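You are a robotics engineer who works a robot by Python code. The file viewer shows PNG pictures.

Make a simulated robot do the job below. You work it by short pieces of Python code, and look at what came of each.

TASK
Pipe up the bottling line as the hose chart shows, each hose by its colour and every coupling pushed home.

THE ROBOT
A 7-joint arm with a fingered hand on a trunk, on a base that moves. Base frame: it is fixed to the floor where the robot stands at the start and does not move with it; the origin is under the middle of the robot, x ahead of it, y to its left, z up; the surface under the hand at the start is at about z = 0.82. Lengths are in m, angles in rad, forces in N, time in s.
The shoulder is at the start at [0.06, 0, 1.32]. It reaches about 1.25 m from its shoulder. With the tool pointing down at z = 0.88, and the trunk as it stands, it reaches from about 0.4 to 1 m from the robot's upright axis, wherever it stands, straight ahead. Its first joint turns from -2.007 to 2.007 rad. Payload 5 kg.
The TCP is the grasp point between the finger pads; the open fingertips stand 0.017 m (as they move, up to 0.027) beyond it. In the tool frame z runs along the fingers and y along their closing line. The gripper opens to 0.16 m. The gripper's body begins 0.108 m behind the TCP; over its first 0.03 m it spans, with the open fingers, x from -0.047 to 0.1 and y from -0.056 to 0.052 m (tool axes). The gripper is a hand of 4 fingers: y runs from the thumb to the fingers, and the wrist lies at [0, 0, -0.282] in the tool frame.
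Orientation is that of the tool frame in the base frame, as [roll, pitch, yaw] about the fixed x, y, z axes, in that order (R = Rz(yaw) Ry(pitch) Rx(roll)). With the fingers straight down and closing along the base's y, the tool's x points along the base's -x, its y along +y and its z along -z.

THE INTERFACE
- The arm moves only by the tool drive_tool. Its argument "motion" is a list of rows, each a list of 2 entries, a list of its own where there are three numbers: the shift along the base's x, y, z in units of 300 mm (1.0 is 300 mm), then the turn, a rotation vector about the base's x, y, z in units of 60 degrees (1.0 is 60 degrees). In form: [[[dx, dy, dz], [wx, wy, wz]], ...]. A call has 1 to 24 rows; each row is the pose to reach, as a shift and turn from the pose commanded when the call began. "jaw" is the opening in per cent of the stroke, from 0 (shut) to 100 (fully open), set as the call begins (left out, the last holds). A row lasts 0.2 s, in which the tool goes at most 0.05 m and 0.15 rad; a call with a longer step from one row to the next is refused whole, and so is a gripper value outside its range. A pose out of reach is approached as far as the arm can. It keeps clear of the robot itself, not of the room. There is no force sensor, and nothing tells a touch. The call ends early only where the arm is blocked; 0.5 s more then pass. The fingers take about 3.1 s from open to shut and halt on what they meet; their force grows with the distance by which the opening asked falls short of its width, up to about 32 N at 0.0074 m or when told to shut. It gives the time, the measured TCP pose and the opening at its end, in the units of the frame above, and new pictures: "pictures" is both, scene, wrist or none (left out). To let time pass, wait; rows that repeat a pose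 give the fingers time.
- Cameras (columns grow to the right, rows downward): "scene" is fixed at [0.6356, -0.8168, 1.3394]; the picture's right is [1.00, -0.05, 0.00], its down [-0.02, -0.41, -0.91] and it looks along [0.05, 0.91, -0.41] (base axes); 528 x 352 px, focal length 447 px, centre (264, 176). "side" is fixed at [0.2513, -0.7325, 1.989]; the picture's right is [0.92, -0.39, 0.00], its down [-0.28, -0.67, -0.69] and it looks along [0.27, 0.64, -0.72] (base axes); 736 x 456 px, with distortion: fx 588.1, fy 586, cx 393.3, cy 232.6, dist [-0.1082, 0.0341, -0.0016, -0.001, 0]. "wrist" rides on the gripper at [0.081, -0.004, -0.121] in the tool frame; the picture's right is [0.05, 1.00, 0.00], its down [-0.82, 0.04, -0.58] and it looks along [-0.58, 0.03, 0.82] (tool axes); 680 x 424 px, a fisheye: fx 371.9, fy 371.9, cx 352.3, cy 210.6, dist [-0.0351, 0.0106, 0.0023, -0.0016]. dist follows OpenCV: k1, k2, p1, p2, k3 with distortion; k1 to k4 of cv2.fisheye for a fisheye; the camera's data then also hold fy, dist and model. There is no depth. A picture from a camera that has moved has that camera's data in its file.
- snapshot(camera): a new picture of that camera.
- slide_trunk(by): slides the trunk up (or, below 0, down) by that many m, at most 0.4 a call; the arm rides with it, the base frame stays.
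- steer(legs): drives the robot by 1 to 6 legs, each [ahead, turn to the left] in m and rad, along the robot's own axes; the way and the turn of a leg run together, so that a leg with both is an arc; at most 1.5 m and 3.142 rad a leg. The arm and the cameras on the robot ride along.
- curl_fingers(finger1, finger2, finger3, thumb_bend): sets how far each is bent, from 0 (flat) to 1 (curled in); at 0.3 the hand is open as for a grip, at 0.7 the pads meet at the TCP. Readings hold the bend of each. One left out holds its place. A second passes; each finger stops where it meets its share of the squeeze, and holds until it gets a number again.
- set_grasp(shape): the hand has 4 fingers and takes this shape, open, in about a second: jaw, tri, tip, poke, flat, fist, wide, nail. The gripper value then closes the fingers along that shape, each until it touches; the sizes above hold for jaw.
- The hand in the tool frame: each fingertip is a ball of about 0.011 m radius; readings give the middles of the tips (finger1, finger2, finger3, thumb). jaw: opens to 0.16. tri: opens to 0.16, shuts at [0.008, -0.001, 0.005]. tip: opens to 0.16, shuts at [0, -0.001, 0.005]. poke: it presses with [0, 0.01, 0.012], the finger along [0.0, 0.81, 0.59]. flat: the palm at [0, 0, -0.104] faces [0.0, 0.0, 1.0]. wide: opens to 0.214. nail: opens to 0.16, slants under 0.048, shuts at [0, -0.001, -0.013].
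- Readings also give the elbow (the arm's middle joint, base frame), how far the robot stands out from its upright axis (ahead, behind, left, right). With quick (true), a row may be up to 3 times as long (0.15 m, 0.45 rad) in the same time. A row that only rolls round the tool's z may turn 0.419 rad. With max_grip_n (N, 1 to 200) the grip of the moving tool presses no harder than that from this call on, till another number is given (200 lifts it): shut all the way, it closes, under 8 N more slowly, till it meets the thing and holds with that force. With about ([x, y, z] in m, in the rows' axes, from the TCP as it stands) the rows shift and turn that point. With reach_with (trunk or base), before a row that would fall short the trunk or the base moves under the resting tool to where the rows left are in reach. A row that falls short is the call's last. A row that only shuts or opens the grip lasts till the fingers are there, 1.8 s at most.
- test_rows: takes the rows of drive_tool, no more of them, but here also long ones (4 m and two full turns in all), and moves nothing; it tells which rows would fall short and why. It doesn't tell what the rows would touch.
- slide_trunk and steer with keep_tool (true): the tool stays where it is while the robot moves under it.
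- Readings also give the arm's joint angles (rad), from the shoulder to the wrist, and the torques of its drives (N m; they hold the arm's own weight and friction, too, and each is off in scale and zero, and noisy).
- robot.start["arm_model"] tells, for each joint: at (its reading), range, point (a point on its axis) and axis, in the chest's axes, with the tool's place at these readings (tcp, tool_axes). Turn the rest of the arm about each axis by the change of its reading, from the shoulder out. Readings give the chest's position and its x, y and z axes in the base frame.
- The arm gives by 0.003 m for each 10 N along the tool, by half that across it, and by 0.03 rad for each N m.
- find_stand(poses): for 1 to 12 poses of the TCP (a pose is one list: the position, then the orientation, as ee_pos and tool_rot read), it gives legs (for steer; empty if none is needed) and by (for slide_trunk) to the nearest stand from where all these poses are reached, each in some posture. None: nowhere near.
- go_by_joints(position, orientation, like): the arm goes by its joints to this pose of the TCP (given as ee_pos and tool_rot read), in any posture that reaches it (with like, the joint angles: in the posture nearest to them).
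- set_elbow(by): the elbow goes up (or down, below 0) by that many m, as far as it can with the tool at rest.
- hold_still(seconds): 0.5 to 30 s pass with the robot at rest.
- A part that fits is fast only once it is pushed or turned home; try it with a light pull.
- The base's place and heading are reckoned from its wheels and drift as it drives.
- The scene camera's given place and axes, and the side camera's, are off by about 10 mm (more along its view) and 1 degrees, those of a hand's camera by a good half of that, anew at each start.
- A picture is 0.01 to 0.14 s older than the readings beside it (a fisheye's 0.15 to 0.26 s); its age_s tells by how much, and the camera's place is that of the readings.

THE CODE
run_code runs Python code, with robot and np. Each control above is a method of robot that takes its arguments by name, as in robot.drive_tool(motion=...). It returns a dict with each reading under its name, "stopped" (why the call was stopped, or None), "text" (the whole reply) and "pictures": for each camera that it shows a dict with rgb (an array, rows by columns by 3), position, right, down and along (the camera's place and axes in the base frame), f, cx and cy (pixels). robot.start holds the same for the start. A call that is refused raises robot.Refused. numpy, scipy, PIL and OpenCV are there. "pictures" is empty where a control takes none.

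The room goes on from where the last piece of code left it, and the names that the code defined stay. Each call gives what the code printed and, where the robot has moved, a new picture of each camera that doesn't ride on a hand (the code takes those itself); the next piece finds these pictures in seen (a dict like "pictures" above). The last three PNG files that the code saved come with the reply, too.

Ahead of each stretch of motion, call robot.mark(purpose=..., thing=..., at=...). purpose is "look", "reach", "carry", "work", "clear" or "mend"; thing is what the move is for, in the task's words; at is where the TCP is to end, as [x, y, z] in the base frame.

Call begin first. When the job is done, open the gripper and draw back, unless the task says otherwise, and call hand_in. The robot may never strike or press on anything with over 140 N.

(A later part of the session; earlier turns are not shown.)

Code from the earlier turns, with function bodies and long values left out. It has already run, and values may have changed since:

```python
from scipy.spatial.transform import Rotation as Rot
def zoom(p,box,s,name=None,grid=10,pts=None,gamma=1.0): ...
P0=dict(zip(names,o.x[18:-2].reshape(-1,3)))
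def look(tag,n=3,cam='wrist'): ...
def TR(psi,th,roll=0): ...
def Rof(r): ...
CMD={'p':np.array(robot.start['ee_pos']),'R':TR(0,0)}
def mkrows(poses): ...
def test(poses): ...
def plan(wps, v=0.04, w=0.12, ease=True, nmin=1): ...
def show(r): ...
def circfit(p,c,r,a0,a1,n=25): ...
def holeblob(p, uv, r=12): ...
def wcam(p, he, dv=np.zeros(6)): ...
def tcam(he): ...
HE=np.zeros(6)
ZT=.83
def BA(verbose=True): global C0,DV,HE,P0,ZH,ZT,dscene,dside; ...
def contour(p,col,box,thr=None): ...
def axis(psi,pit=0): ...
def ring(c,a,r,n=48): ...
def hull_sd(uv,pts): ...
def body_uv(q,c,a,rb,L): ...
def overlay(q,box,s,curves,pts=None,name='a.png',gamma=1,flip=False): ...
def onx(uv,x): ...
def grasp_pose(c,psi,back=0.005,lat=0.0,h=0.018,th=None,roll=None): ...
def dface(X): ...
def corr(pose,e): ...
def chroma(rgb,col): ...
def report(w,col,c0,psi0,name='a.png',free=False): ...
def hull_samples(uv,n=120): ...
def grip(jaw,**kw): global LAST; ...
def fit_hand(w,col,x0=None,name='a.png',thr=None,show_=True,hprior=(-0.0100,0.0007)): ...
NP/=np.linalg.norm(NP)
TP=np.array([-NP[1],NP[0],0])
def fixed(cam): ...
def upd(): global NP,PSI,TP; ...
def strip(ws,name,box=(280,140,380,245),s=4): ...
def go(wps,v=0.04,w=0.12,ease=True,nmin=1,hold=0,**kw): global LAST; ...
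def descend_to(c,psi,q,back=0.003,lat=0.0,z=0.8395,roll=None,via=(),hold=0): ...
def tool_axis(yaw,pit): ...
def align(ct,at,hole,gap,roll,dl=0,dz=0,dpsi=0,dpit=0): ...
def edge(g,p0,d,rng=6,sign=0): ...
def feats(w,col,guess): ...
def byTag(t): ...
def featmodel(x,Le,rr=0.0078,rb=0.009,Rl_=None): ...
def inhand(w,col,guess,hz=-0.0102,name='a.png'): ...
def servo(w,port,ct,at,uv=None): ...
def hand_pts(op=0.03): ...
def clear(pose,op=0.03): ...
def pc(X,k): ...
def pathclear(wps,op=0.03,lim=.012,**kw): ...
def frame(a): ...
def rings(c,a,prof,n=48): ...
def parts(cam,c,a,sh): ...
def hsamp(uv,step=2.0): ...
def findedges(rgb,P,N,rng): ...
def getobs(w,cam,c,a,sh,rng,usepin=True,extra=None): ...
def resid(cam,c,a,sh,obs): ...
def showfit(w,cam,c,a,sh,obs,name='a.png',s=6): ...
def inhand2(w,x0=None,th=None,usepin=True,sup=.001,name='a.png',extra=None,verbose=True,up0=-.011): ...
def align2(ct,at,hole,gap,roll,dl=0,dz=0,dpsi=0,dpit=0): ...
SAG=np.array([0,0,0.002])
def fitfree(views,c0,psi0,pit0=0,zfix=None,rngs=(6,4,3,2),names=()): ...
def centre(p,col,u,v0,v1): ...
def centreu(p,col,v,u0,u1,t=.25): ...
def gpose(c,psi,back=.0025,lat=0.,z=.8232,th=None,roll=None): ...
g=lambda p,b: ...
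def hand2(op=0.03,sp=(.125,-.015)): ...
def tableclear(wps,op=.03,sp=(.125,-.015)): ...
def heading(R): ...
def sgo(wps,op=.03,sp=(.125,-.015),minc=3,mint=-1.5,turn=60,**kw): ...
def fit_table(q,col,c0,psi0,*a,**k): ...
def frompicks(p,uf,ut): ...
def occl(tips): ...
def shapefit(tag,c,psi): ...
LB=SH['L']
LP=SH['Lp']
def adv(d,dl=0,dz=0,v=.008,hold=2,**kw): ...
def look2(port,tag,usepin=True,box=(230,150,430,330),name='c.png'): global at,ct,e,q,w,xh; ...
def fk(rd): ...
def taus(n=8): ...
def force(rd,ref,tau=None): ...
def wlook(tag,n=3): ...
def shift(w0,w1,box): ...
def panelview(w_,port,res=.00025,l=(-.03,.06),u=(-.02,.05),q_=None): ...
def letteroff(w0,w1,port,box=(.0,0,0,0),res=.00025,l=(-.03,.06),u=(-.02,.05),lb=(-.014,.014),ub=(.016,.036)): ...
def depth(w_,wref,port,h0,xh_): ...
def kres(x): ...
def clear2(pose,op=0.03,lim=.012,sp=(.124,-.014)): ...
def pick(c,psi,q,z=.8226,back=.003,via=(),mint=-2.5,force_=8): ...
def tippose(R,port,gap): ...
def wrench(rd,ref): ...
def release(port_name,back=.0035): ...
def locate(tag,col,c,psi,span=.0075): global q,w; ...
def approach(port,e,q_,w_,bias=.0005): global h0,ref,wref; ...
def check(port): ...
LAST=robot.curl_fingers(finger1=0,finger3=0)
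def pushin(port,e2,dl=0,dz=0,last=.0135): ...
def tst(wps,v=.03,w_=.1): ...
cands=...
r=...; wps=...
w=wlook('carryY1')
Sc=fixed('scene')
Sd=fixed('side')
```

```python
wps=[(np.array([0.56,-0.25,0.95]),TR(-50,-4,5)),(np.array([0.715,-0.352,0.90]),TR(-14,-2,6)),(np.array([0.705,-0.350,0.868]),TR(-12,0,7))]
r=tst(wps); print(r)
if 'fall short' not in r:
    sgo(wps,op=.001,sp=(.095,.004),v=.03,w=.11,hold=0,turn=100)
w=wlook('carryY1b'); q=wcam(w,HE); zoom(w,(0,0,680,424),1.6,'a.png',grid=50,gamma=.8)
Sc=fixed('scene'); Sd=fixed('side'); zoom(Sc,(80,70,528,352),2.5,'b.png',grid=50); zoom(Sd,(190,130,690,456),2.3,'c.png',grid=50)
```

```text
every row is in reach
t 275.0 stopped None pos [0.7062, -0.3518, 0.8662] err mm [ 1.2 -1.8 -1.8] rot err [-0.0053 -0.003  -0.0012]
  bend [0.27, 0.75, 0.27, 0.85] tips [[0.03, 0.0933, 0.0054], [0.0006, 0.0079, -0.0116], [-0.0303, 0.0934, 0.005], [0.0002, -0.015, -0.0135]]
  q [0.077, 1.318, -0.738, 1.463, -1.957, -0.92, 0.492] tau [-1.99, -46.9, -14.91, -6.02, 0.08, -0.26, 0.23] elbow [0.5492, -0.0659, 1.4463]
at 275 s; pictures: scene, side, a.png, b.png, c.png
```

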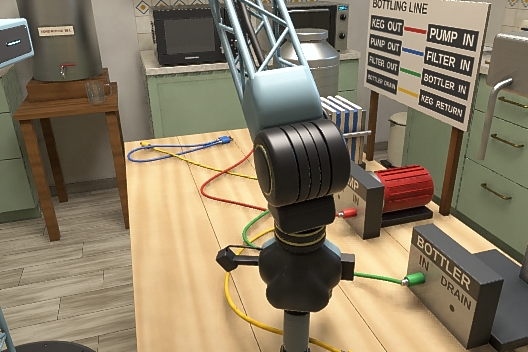

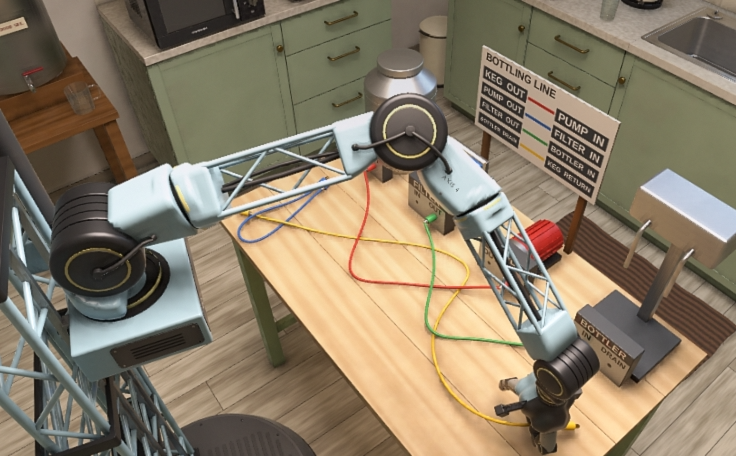

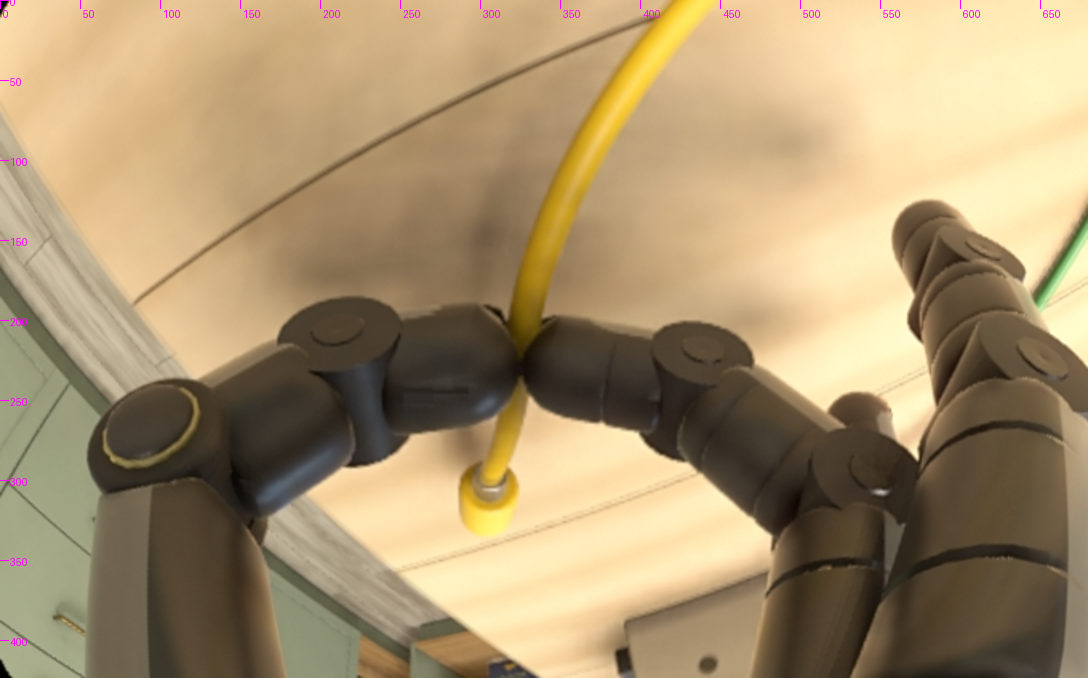

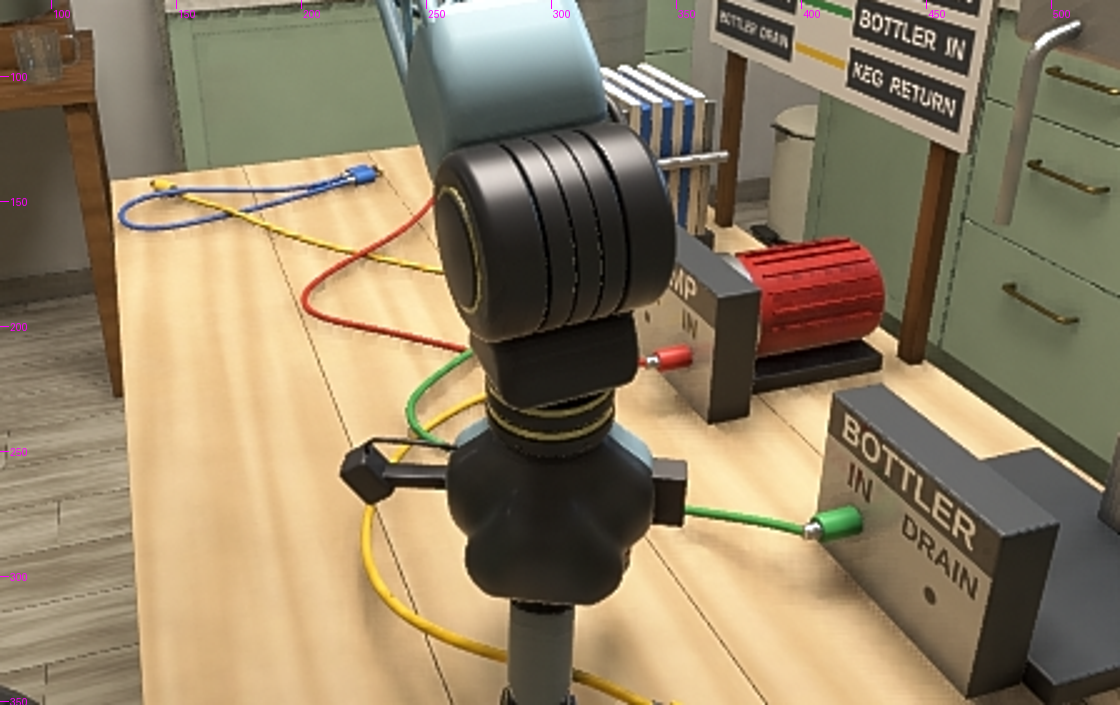

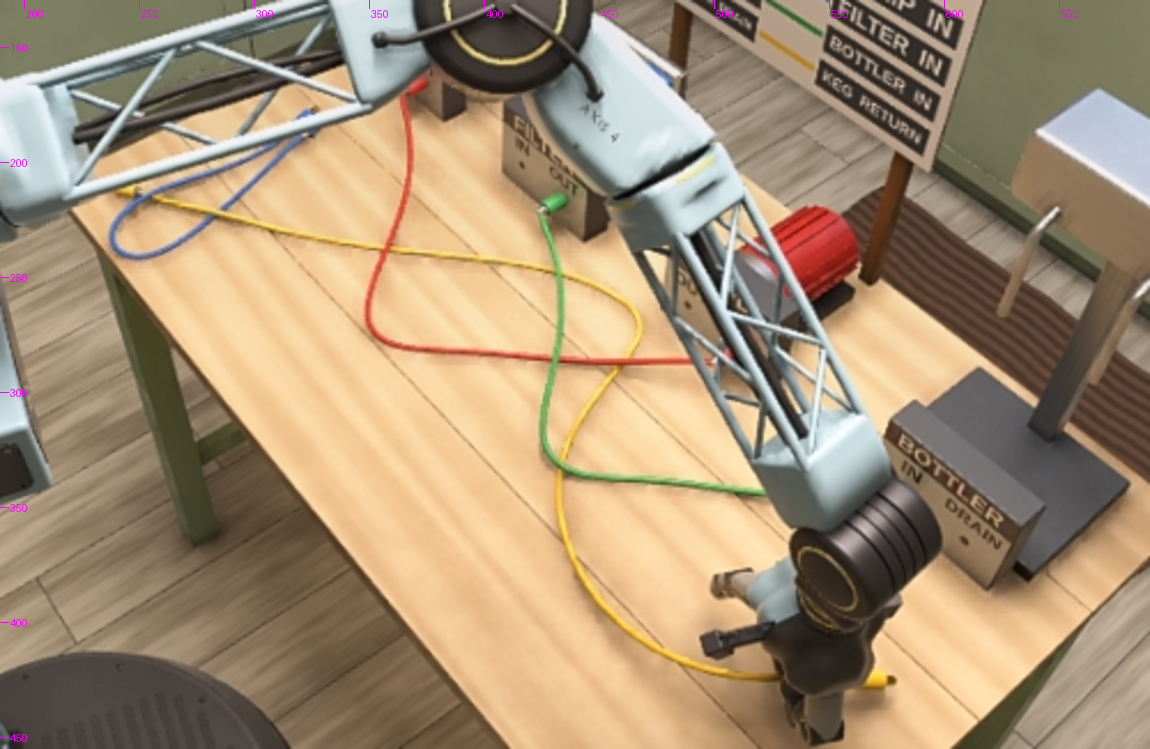

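```python
sgo([(np.array([0.692,-0.348,0.838]),TR(-14,1,7))],op=.001,sp=(.095,.004),v=.012,hold=1)
robot.mark(purpose='clear',thing='yellow hose',at=[0.692,-0.348,0.851])
go([(CMD['p']+[0,0,-.001],CMD['R'])],hold=2,jaw=18,max_grip_n=8)
w=wlook('relY1'); q=wcam(w,HE); zoom(w,(0,0,680,424),1.6,'a.png',grid=50,gamma=.8); zoom(w,(240,240,380,360),7,'b.png',grid=10,gamma=.9)
```

```text
t 276.4 stopped None pos [0.6913, -0.3489, 0.8364] err mm [-0.7 -0.9 -1.6] rot err [-0.0024  0.0051 -0.0002]
  bend [0.27, 0.75, 0.27, 0.85] tips [[0.03, 0.0933, 0.0054], [0.0006, 0.0079, -0.0116], [-0.0303, 0.0934, 0.005], [0.0002, -0.015, -0.0135]]
  q [0.087, 1.34, -0.709, 1.491, -1.902, -0.867, 0.463] tau [-1.32, -47.49, -14.07, -5.11, 0.09, -0.36, 0.24] elbow [0.5503, -0.0723, 1.4398]
t 277.5 stopped None pos [0.6923, -0.3499, 0.8353] err mm [ 0.3 -1.9 -1.7] rot err [-0.001   0.0026  0.0019]
  bend [0.02, 0.68, 0.02, 0.52] tips [[0.0293, 0.1238, -0.0152], [-0.0001, 0.0256, -0.0115], [-0.029, 0.1239, -0.0146], [0.0011, -0.027, -0.0143]]
  q [0.089, 1.342, -0.709, 1.489, -1.902, -0.867, 0.461] tau [-1.18, -45.53, -13.87, -5.28, 0.09, -0.44, 0.29] elbow [0.5478, -0.0733, 1.4338]
at 277 s; pictures: scene, side, a.png, b.png
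```

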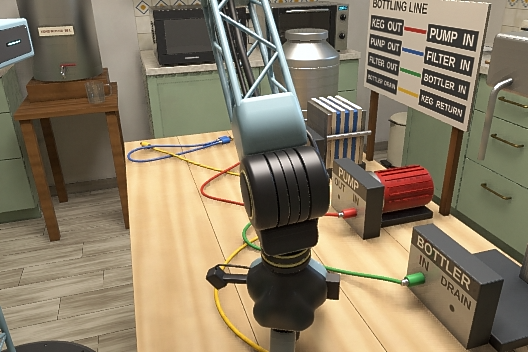

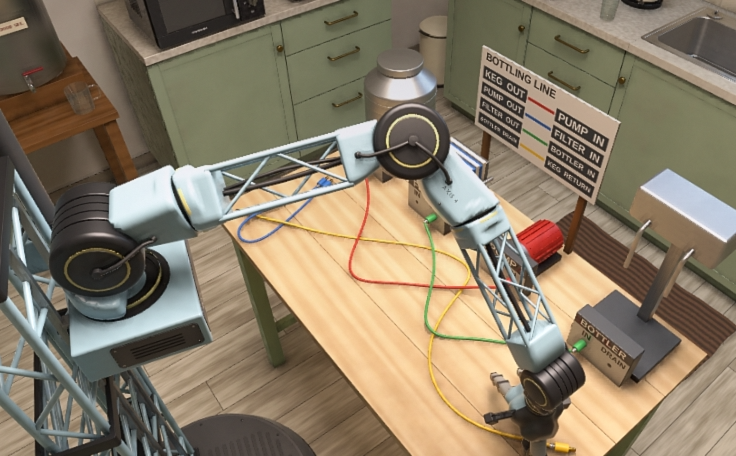

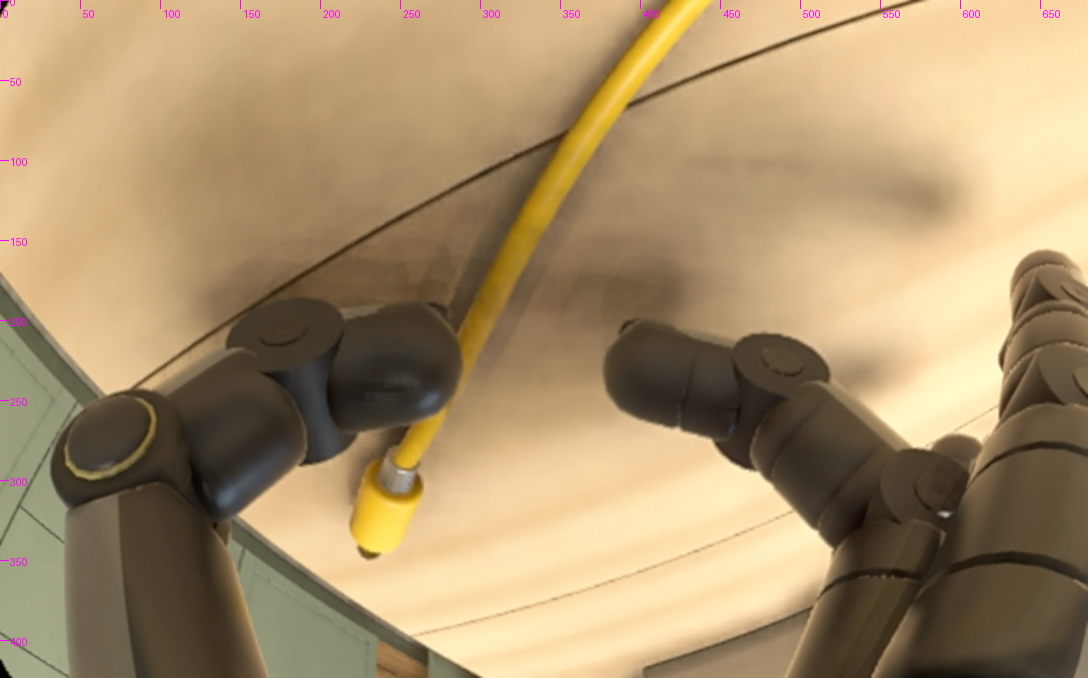

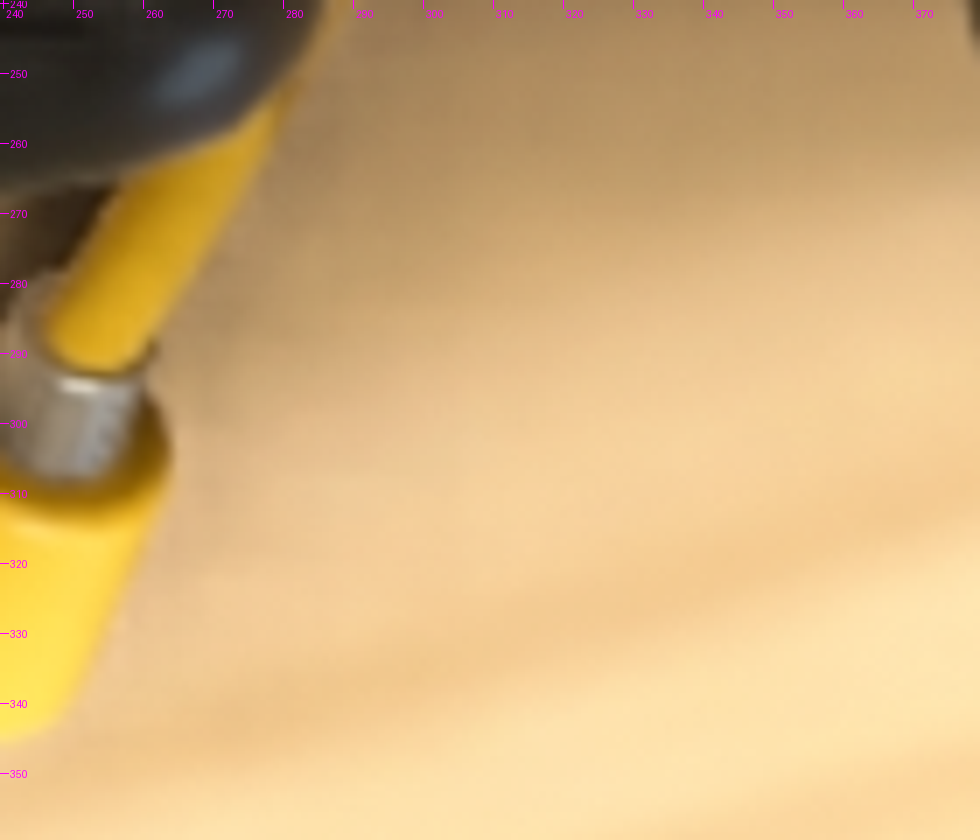

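```python
c0,psi0,L_=frompicks(q,(252,287),(229,343)); print(c0,psi0,L_)
x=fitfree([(w,q)],c0,psi0,zfix=ZT+.009,rngs=(6,4,3,2),names=['a.png']); print(x)
```

```text
[ 0.7481 -0.4095  0.8294] -36.73244903927801 0.0522176993435932
[  0.7497  -0.4104   0.8295 -35.7783   0.1006]
at 277 s; pictures: a.png
```

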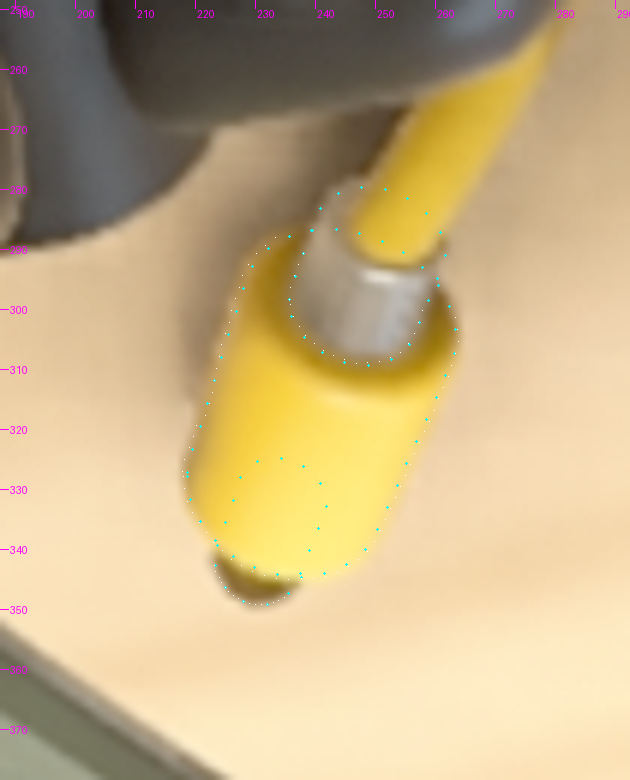

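```python
TH=8; ROLL=2.0; c0,psi0=x[:3],x[3]
robot.mark(purpose='reach',thing='yellow coupling',at=[float(c0[0]),float(c0[1]),0.823])
sgo([(CMD['p']+[0.008,-0.008,.016],TR(-18,3,5)),gpose(c0,psi0,z=.851)],v=.025,hold=1)
w=wlook('aboveY1'); q=wcam(w,HE)
x=fitfree([(w,q)],c0,psi0,zfix=ZT+.009,rngs=(6,4,3,2),names=['a.png']); print(x, q['tcp']-CMD['p'])
zoom(w,(0,0,680,424),1.6,'c.png',grid=50,gamma=.8)
```

```text
t 279.0 stopped None pos [0.7501, -0.4095, 0.8483] err mm [-0.1 -1.1 -2.7] rot err [-0.0005  0.0072 -0.0029]
  bend [0.02, 0.68, 0.02, 0.53] tips [[0.0293, 0.1238, -0.0152], [0.0003, 0.025, -0.0116], [-0.029, 0.1239, -0.0146], [0.0001, -0.0273, -0.0145]]
  q [0.068, 1.395, -0.798, 1.379, -1.833, -0.785, 0.878] tau [-1.19, -48.23, -15.84, -4.87, 0.16, 0.06, 0.35] elbow [0.5521, -0.062, 1.4093]
[  0.7499  -0.4122   0.8296 -36.6486   0.167 ] [-0.0004 -0.0016 -0.0026]
at 279 s; pictures: scene, side, a.png, c.png
```

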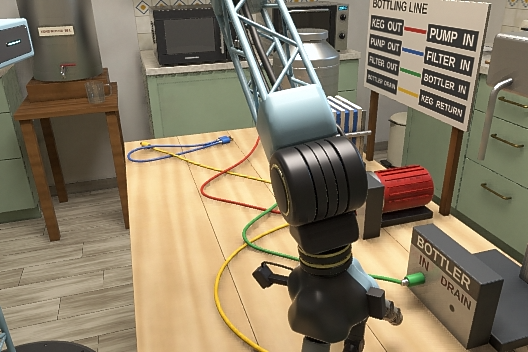

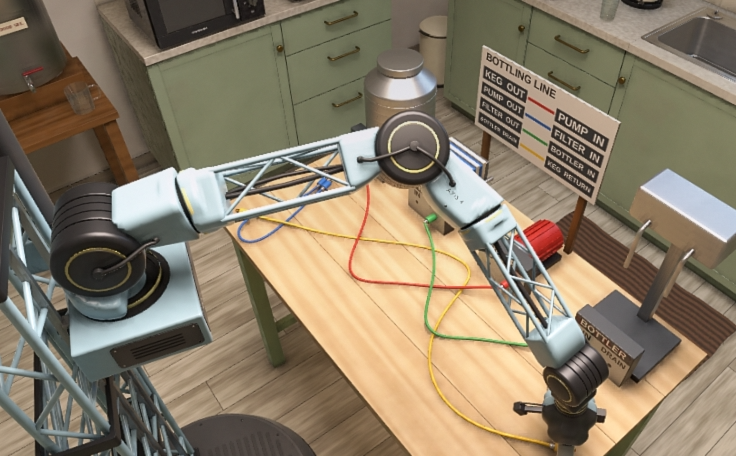

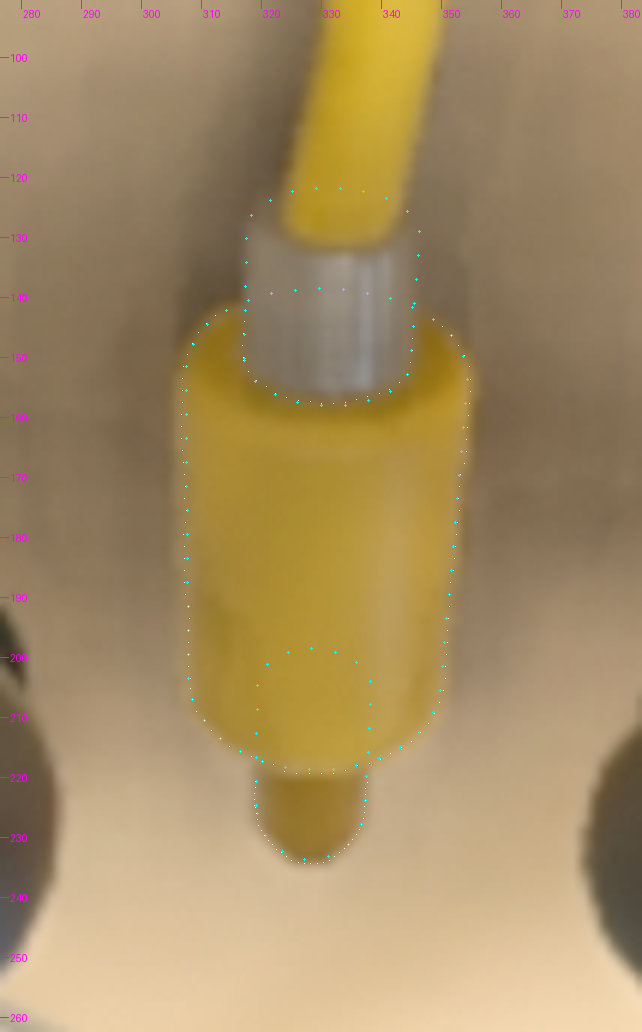

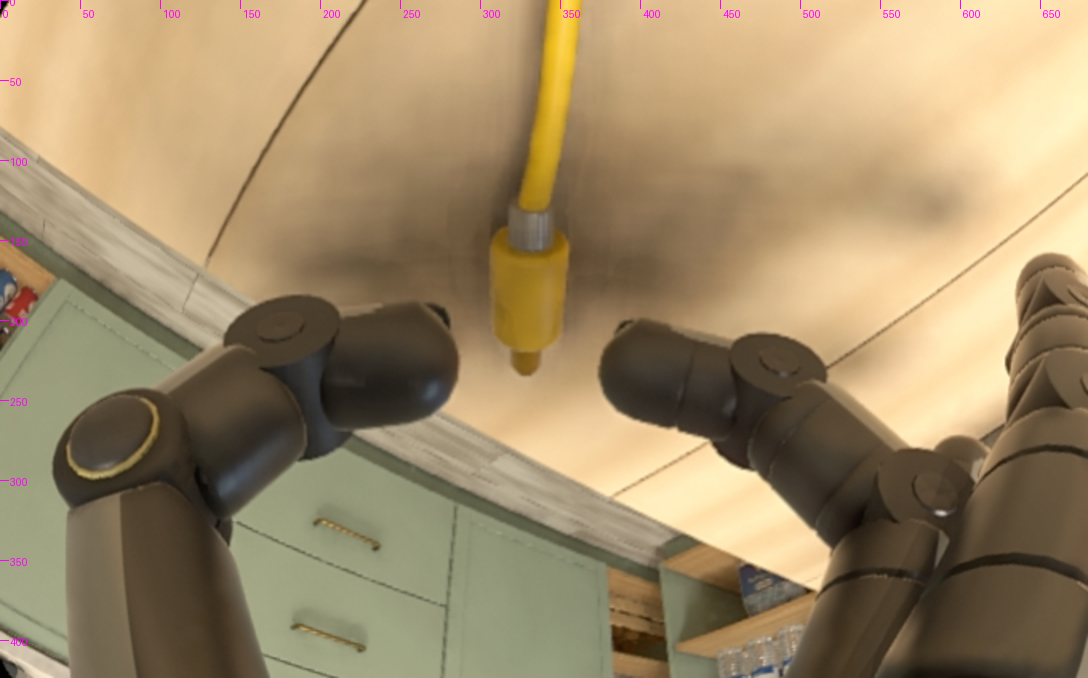

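```python
c0,psi0=x[:3],x[3]
w0=pick(c0,psi0,q,z=.8232,back=.0038)
robot.mark(purpose='carry',thing='yellow coupling to BOTTLER DRAIN',at=[0.89,-0.32,0.86])
sgo([(CMD['p']+[0,0,.02],CMD['R']),(CMD['p']+[0.01,0.01,.045],TR(psi0+6,TH,ROLL+3))],v=.012,hold=1,op=.018,mint=-3)
w=wlook('liftY1p'); ct,at,xh=inhand2(w,x0=[.001,-.001,.0098,0,0],sup=.0006); zoom(w,(0,0,680,424),1.6,'c.png',grid=50,gamma=.8)
```

```text
near: {} table: {'f2': 2.6, 'thumb': 0.5, 'f1': 4.9}
t 280.1 stopped None pos [0.7501, -0.4082, 0.8218] err mm [ 0.2 -0.4 -1.4] rot err [-0.001   0.0014  0.0007]
  bend [0.02, 0.68, 0.02, 0.53] tips [[0.0293, 0.1238, -0.0152], [0.0003, 0.025, -0.0116], [-0.029, 0.1239, -0.0146], [0.0001, -0.0273, -0.0145]]
  q [0.079, 1.435, -0.782, 1.351, -1.81, -0.763, 0.885] tau [0.02, -47.35, -14.29, -5.38, 0.16, 0.13, 0.31] elbow [0.5558, -0.0694, 1.389]
t 281.6 stopped None pos [0.7502, -0.4081, 0.8221] err mm [ 0.3 -0.3 -1.1] rot err [-0.0008  0.      0.0009]
  bend [0.09, 0.73, 0.1, 0.56] tips [[0.03, 0.1166, -0.0075], [-0.0003, 0.0164, -0.0137], [-0.0302, 0.1155, -0.0064], [-0.0007, -0.0219, -0.0144]]
  q [0.079, 1.433, -0.782, 1.351, -1.808, -0.763, 0.881] tau [0.62, -46.85, -15.12, -5.03, 0.03, 0.27, 0.21] elbow [0.5536, -0.0697, 1.3919]
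  width 0.0139
t 283.4 stopped None pos [0.7604, -0.3976, 0.8664] err mm [ 0.5  0.2 -1.8] rot err [0.0017 0.0038 0.0005]
  bend [0.27, 0.73, 0.24, 0.57] tips [[0.0299, 0.0951, 0.004], [-0.0004, 0.016, -0.0122], [-0.0293, 0.0984, 0.004], [0.0004, -0.0209, -0.0138]]
  q [0.087, 1.356, -0.773, 1.382, -1.826, -0.826, 0.766] tau [-1.24, -47.49, -14.9, -6.5, 0.08, -0.07, 0.34] elbow [0.5477, -0.0753, 1.4304]
in hand fwd,left,up [-2.6 -1.4 10.2] yaw 0.5 pitch 3.3 tip [27.6 -1.2 11.9] res 0.21 [51, 38, 31]
at 283 s; pictures: scene, side, a.png, c.png
```

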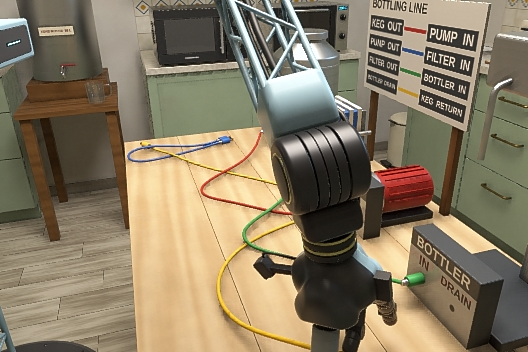

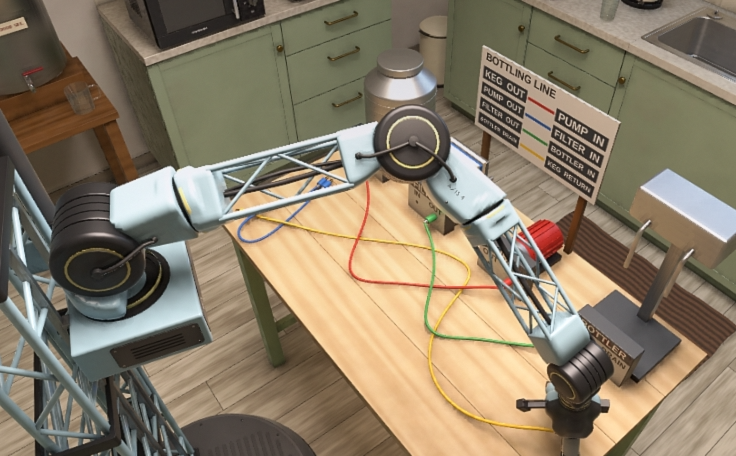

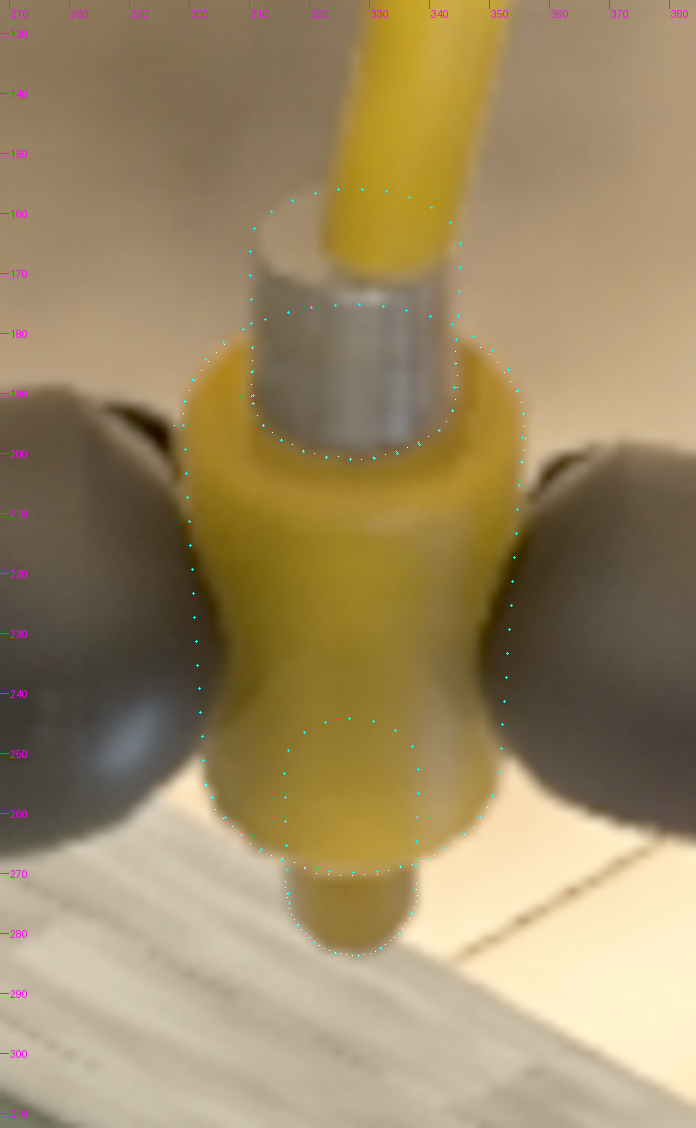

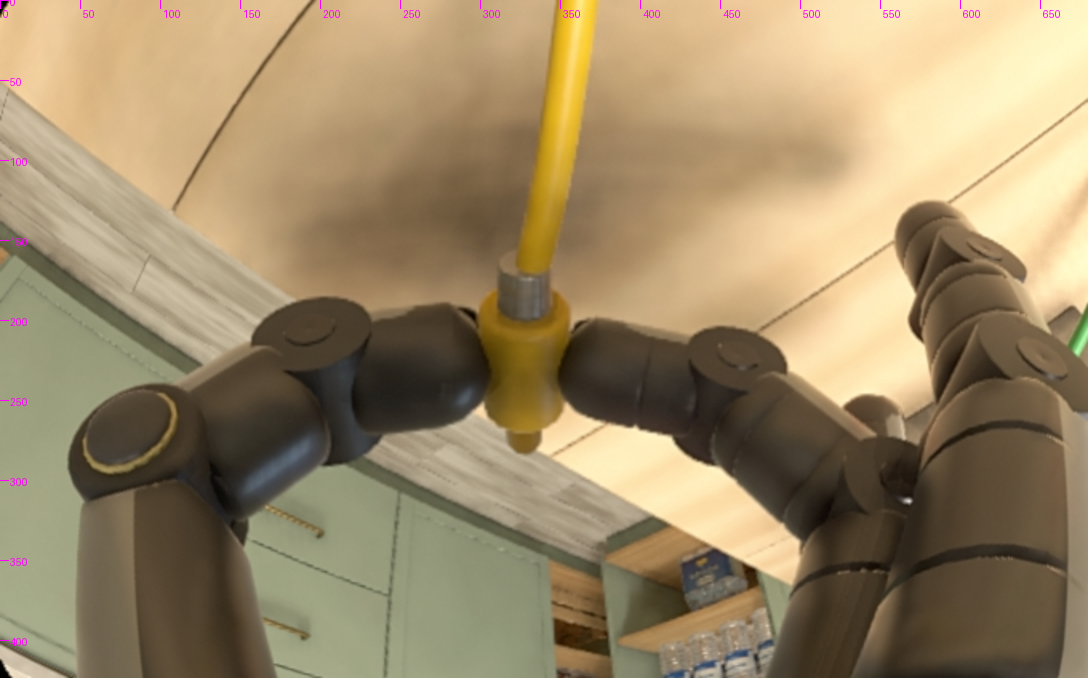

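```python
_=inhand2(w0,x0=[.001,-.001,.0075,0,0],sup=.0006,name='b.png')
print(LB,LP,SAG)
for ro in (43,36,30):
    for gap in (-LP,):
        print(ro,clear2(align2(ct,at,P0['bot_drain'],gap,ro),op=.014),tableclear([align2(ct,at,P0['bot_drain'],gap,ro)],op=.014))
x1=xh.copy(); x1[0]=.001; Rh=TR(0,TH); print(clear2(align2(Rh.T@x1[:3],at,P0['bot_drain'],-LP,43),op=.014))
```

```text
in hand fwd,left,up [-3.7 -1.6  8.8] yaw 0.6 pitch -0.4 tip [26.5 -1.3  8.5] res 0.21 [106, 34, 32]
0.0281 0.01615 [0.    0.    0.002]
43 {'bot/f2': 1.0, 'bot/f3': 2.8, 'bot/thumb': -0.4} {'thumb': 4.3}
36 {'bot/f2': 1.0, 'bot/f3': -8.5, 'bot/thumb': -0.3} {}
30 {'bot/f2': 1.0, 'bot/f3': -11.6, 'bot/thumb': -0.3} {}
{'bot/f2': 4.6, 'bot/f3': 3.0, 'bot/thumb': 3.2}
at 283 s; pictures: b.png
```

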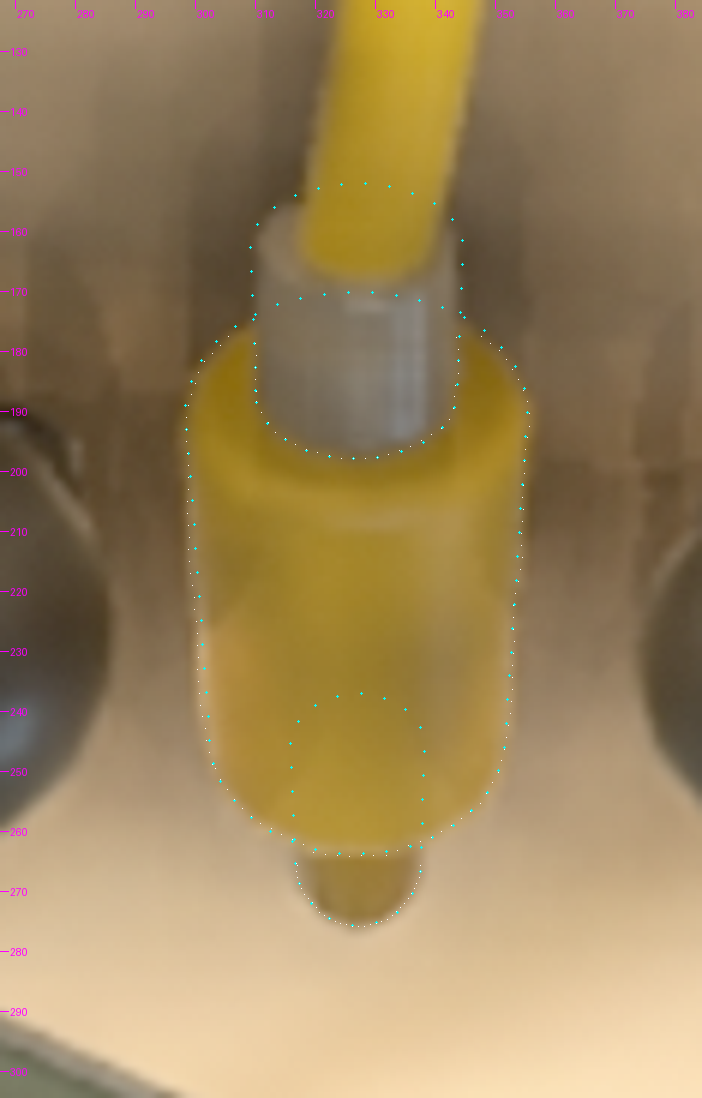

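```python
PORT='bot_drain'; RO=43
def lineclear(wps,pts,op=.014,sp=(.095,.004),r=.004):
    P,N=hand2(op,sp); pts=np.array(pts,float); Q=np.concatenate([np.linspace(a,b,40) for a,b in zip(pts,pts[1:])]); out={}
    for p,R in plan(wps,.008,.04,False):
        X=p+P[:,:3]@R.T; d=np.linalg.norm(X[:,None]-Q[None],axis=2).min(1)-P[:,3]-r
        for n in set(N): out[n]=min(out.get(n,999),round(float(d[N==n].min())*1000))
    return {k:v for k,v in out.items() if v<30}
gi=P0[PORT]+TP*.0735
pT,RT=align2(ct,at,P0[PORT],0.024,RO); pT=pT+SAG*.8
wps=[(pT-NP*.06-TP*.012+[0,0,.008],TR(2,6,34)),(pT,RT)]
print(tst(wps),lineclear(wps,[gi,gi-NP*.04,(0.62,-0.06,.835)],r=.009))
sgo(wps,op=.014,sp=(.095,.004),v=.018,w=.075,hold=1,turn=80,max_grip_n=22)
LAST=robot.curl_fingers(finger1=0,finger3=0); show(LAST)
w=wlook('preY1'); ct,at,xh=inhand2(w,xh,sup=.0006); e,a,q=servo(w,PORT,ct,at); zoom(w,(0,0,680,424),1.6,'c.png',grid=50,gamma=.8)
```

```text
would fall short: row 10, 11 (row 10: the arm is stretched; short by 0.021 m and 0.087 rad; no clear posture reaches the last pose from here; it does with the base 0.2 m  {}
near: {'bot/f3': (10.0, [0.889, -0.31, 0.86])} table: {'thumb': 5.9}
t 286.8 stopped None pos [0.8498, -0.3297, 0.8652] err mm [-39.5 -19.3   5.6] rot err [-0.1039 -0.0316 -0.1568]
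  bend [0.27, 0.73, 0.27, 0.57] tips [[0.03, 0.0946, 0.0042], [-0.0001, 0.0142, -0.0118], [-0.0299, 0.0934, 0.0049], [0.0001, -0.019, -0.0143]]
  q [0.503, 1.791, -0.805, 0.185, -1.772, -1.616, 0.777] tau [-1.64, -54.29, -1.68, -8.73, 0.78, -0.97, 0.26] elbow [0.4659, -0.2601, 1.22]
t 288.0 stopped None pos [0.8486, -0.328, 0.866] err mm [-40.7 -17.6   6.4] rot err [-0.101  -0.0304 -0.1546]
  bend [0.02, 0.73, 0.0, 0.57] tips [[0.0296, 0.1237, -0.0137], [-0.0001, 0.0142, -0.0118], [-0.0296, 0.1256, -0.0153], [0.0001, -0.019, -0.0143]]
  q [0.515, 1.798, -0.77, 0.157, -1.808, -1.62, 0.791] tau [-1.57, -53.85, -1.36, -8.78, 0.65, -0.99, 0.2] elbow [0.4644, -0.2655, 1.2155]
in hand fwd,left,up [-2.  -1.2  9.3] yaw 0.5 pitch 4.2 tip [28.1 -1.  11.5] res 0.19 [43, 38, 30]
hole px [353.6778 323.5763] vs map mm [2.6 0.2] | tip: gap 69.0 left -13.4 up 8.6 | yaw -9.4 pitch 1.4
at 288 s; pictures: scene, side, a.png, c.png
```

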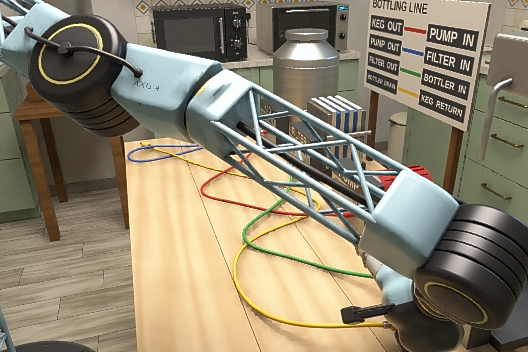

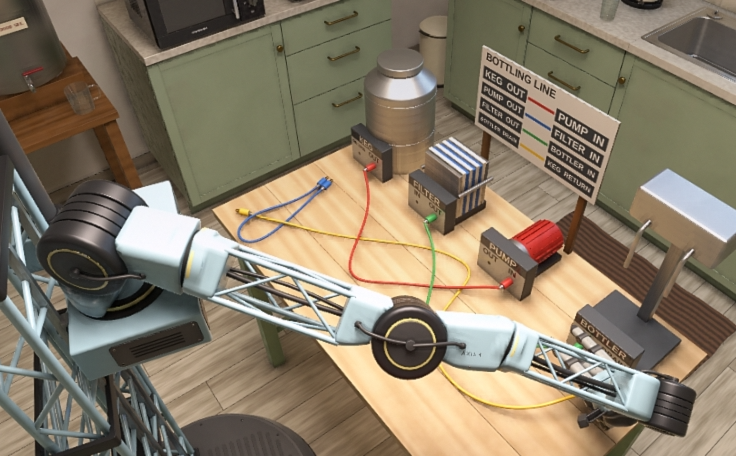

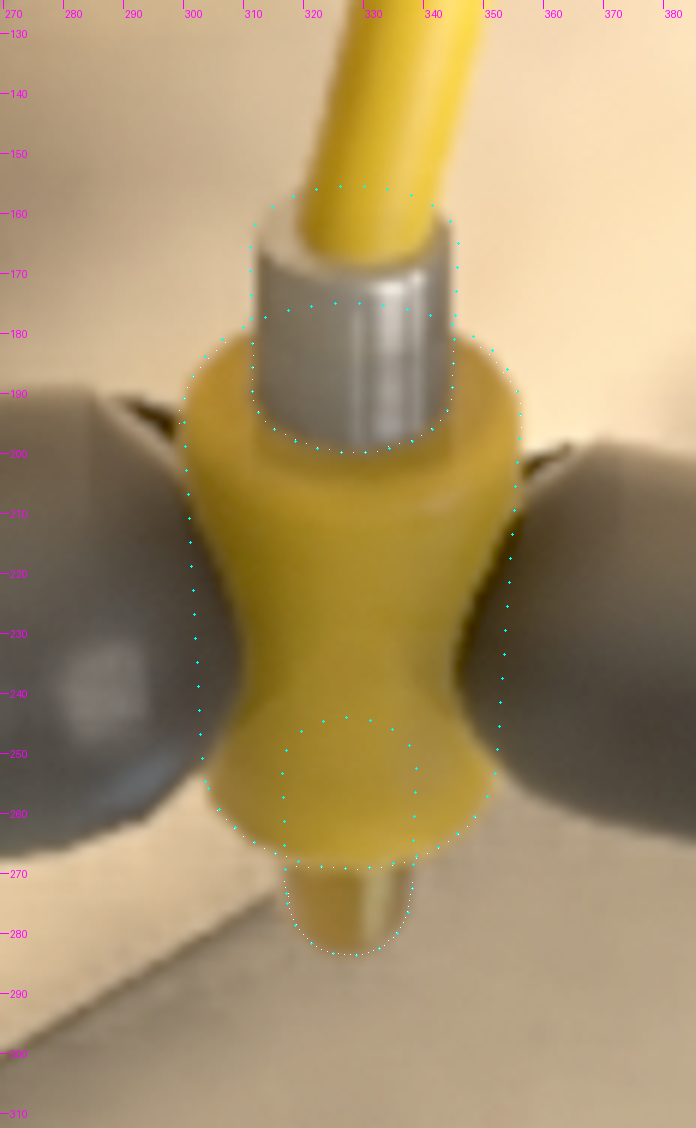

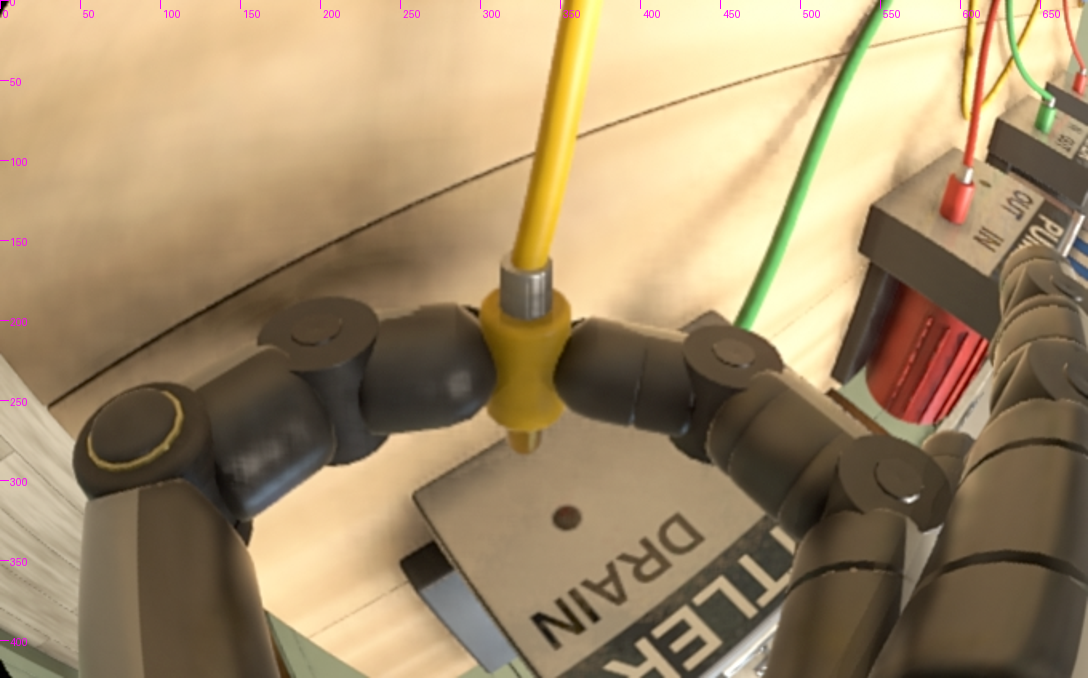

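```python
print(LAST['text'])
t=robot.test_rows(motion=[[[0,0,0],[0,0,0]]]); print(t['text'])
print(np.array(LAST['ee_pos'])+np.array(LAST['fingertips'])@Rof(LAST).T)
def pose6(p,R): return [float(k) for k in p]+[float(k) for k in Rot.from_matrix(R).as_euler('xyz')]
ph,Rhm=align2(ct,at,P0[PORT],-LP-.004,RO)
fs=robot.find_stand(poses=[pose6(ph,Rhm),pose6(ph+NP*.04,Rhm),pose6(np.array(LAST['ee_pos']),Rof(LAST))]); print(fs['text'])
print(robot.start['arm_model'])
```

```text
t: 288.0
ee_pos: [0.8486, -0.328, 0.866]
tool_rot: [2.494, 0.073, -3.097]
grip_width: 0.1312
shape: fingers
bend: [0.02, 0.73, 0.0, 0.57]
fingertips: [[0.0296, 0.1237, -0.0137], [-0.0001, 0.0142, -0.0118], [-0.0296, 0.1256, -0.0153], [0.0001, -0.019, -0.0143]]
joint angles: [0.515, 1.798, -0.77, 0.157, -1.808, -1.62, 0.791]
joint torques: [-1.57, -53.85, -1.36, -8.78, 0.65, -0.99, 0.2]
elbow: [0.4644, -0.2655, 1.2155]
trunk travel left (down, up): [-0.712, 0.278]
robot x, y, heading: [0.0014, -0.0002, 0.003]
stands out: [0.898, 0.31, 0.35, 0.568]
chest position: [0.001, 0.0005, 1.3577]
chest axes: [[1.0, 0.0, -0.0001], [0.0, 1.0, 0.0002], [0.0001, -0.0002, 1.0]]
every row is in reach
fingertips at the last pose, as now bent (base frame): [[0.809, -0.241, 0.948], [0.848, -0.325, 0.883], [0.869, -0.238, 0.954], [0.85, -0.353, 0.864]]
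[[ 0.8088 -0.2393  0.9492]
 [ 0.8472 -0.3239  0.8839]
 [ 0.8676 -0.2361  0.9559]
 [ 0.8496 -0.3518  0.8659]]
legs: [[0.0, -0.464], [0.3354, 0.0], [0.0, 0.464]]
by: 0.0
{'at': [0.25133, 0.53075, 0.46653, 2.02284, -0.3742, 0.67056, -1.11422], 'range': [[-1.95477, 1.95477], [-0.31416, 2.70526], [-2.56563, 2.56563], [0.03491, 2.56563], [-2.86234, 2.86234], [-2.00713, 2.00713], [-3.00197, 3.00197]], 'point': [[0.0599, -0.0001, -0.0999], [0.0599, -0.0001, 0.0001], [0.1333, -0.019, 0.1292], [0.3417, -0.0524, 0.4111], [0.4591, -0.0122, 0.3205], [0.6339, 0.0739, 0.0751], [0.6338, 0.0739, 0.0051]], 'axis': [[0.0001, 0.0001, -1.0], [0.2487, 0.9686, 0.0001], [0.4902, -0.126, 0.8624], [-0.1537, 0.9615, 0.2278], [0.5576, 0.2747, -0.7834], [-0.4412, 0.8974, 0.0007], [-0.0002, 0.0006, -1.0]], 'slides': [False, False, False, False, False, False, False], 'tcp': [0.6338, 0.074, -0.2066], 'tool_axes': [[-1.0, -0.0003, 0.0002], [-0.0003, 1.0, 0.0006], [-0.0002, 0.0006, -1.0]]}
at 288 s; pictures: scene, side
```

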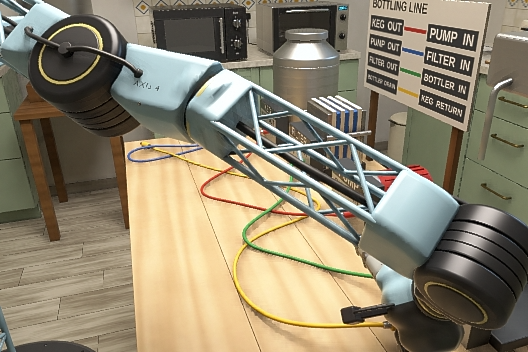

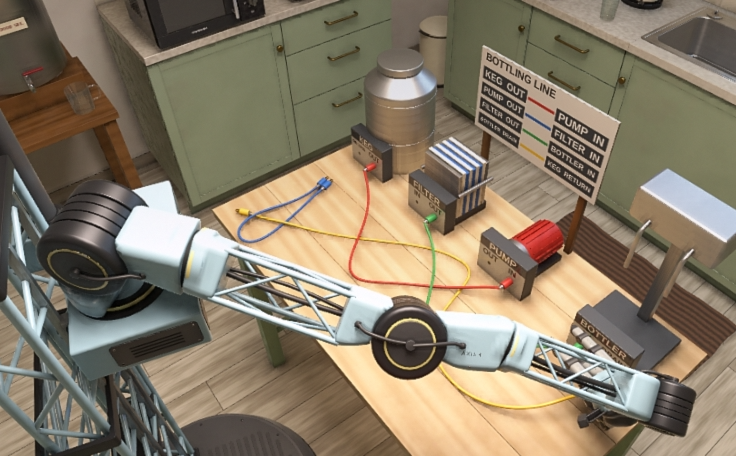

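```python
w_before=w; q_before=q
robot.mark(purpose='carry',thing='yellow coupling to BOTTLER DRAIN',at=[0.889,-0.31,0.86])
LAST=robot.steer(legs=[[0.17,0.0]],keep_tool=True); print(LAST['text'])
def resync():
    t=robot.test_rows(motion=[[[0,0,0],[0,0,0]]]); print(t['text'])
    print(np.round(np.array(LAST['ee_pos'])+np.array(LAST['fingertips'])@Rof(LAST).T,4))
    CMD['p']=np.array(LAST['ee_pos'])+SAG*.8; CMD['R']=Rof(LAST)
resync()
w=wlook('preY1b'); ct,at,xh=inhand2(w,xh,sup=.0006); e,a,q=servo(w,PORT,ct,at); zoom(w,(0,0,680,424),1.6,'c.png',grid=50,gamma=.8)
```

```text
t: 291.3
ee_pos: [0.8498, -0.3299, 0.865]
tool_rot: [2.494, 0.072, -3.097]
grip_width: 0.1313
shape: fingers
bend: [0.02, 0.73, 0.01, 0.57]
fingertips: [[0.0296, 0.1237, -0.0137], [-0.0001, 0.0142, -0.0118], [-0.0296, 0.1256, -0.0153], [0.0001, -0.019, -0.0143]]
joint angles: [0.567, 1.847, -0.782, 0.017, -1.805, -1.639, 0.857]
joint torques: [-2.03, -54.16, 0.17, -9.05, 0.72, -0.98, 0.23]
elbow: [0.4498, -0.2787, 1.1889]
trunk travel left (down, up): [-0.712, 0.278]
robot x, y, heading: [0.0065, 0.0029, -0.0]
stands out: [0.892, 0.31, 0.35, 0.57]
chest position: [0.0061, 0.001, 1.3571]
chest axes: [[1.0, 0.0001, -0.0002], [-0.0001, 1.0, 0.0003], [0.0002, -0.0003, 1.0]]
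cut short: leg 1
every row is in reach
fingertips at the last pose, as now bent (base frame): [[0.81, -0.241, 0.948], [0.848, -0.325, 0.883], [0.869, -0.238, 0.954], [0.851, -0.354, 0.865]]
[[ 0.8101 -0.2412  0.9482]
 [ 0.8484 -0.3258  0.8829]
 [ 0.8689 -0.238   0.9549]
 [ 0.8508 -0.3537  0.8649]]
in hand fwd,left,up [-1.8 -1.3  9. ] yaw 0.5 pitch 5.0 tip [28.3 -1.  11.6] res 0.19 [41, 40, 29]
hole px [357.154 322.261] vs map mm [3.  0.5] | tip: gap 67.9 left -15.4 up 7.7 | yaw -9.8 pitch 1.9
at 292 s; pictures: scene, side, a.png, c.png
```

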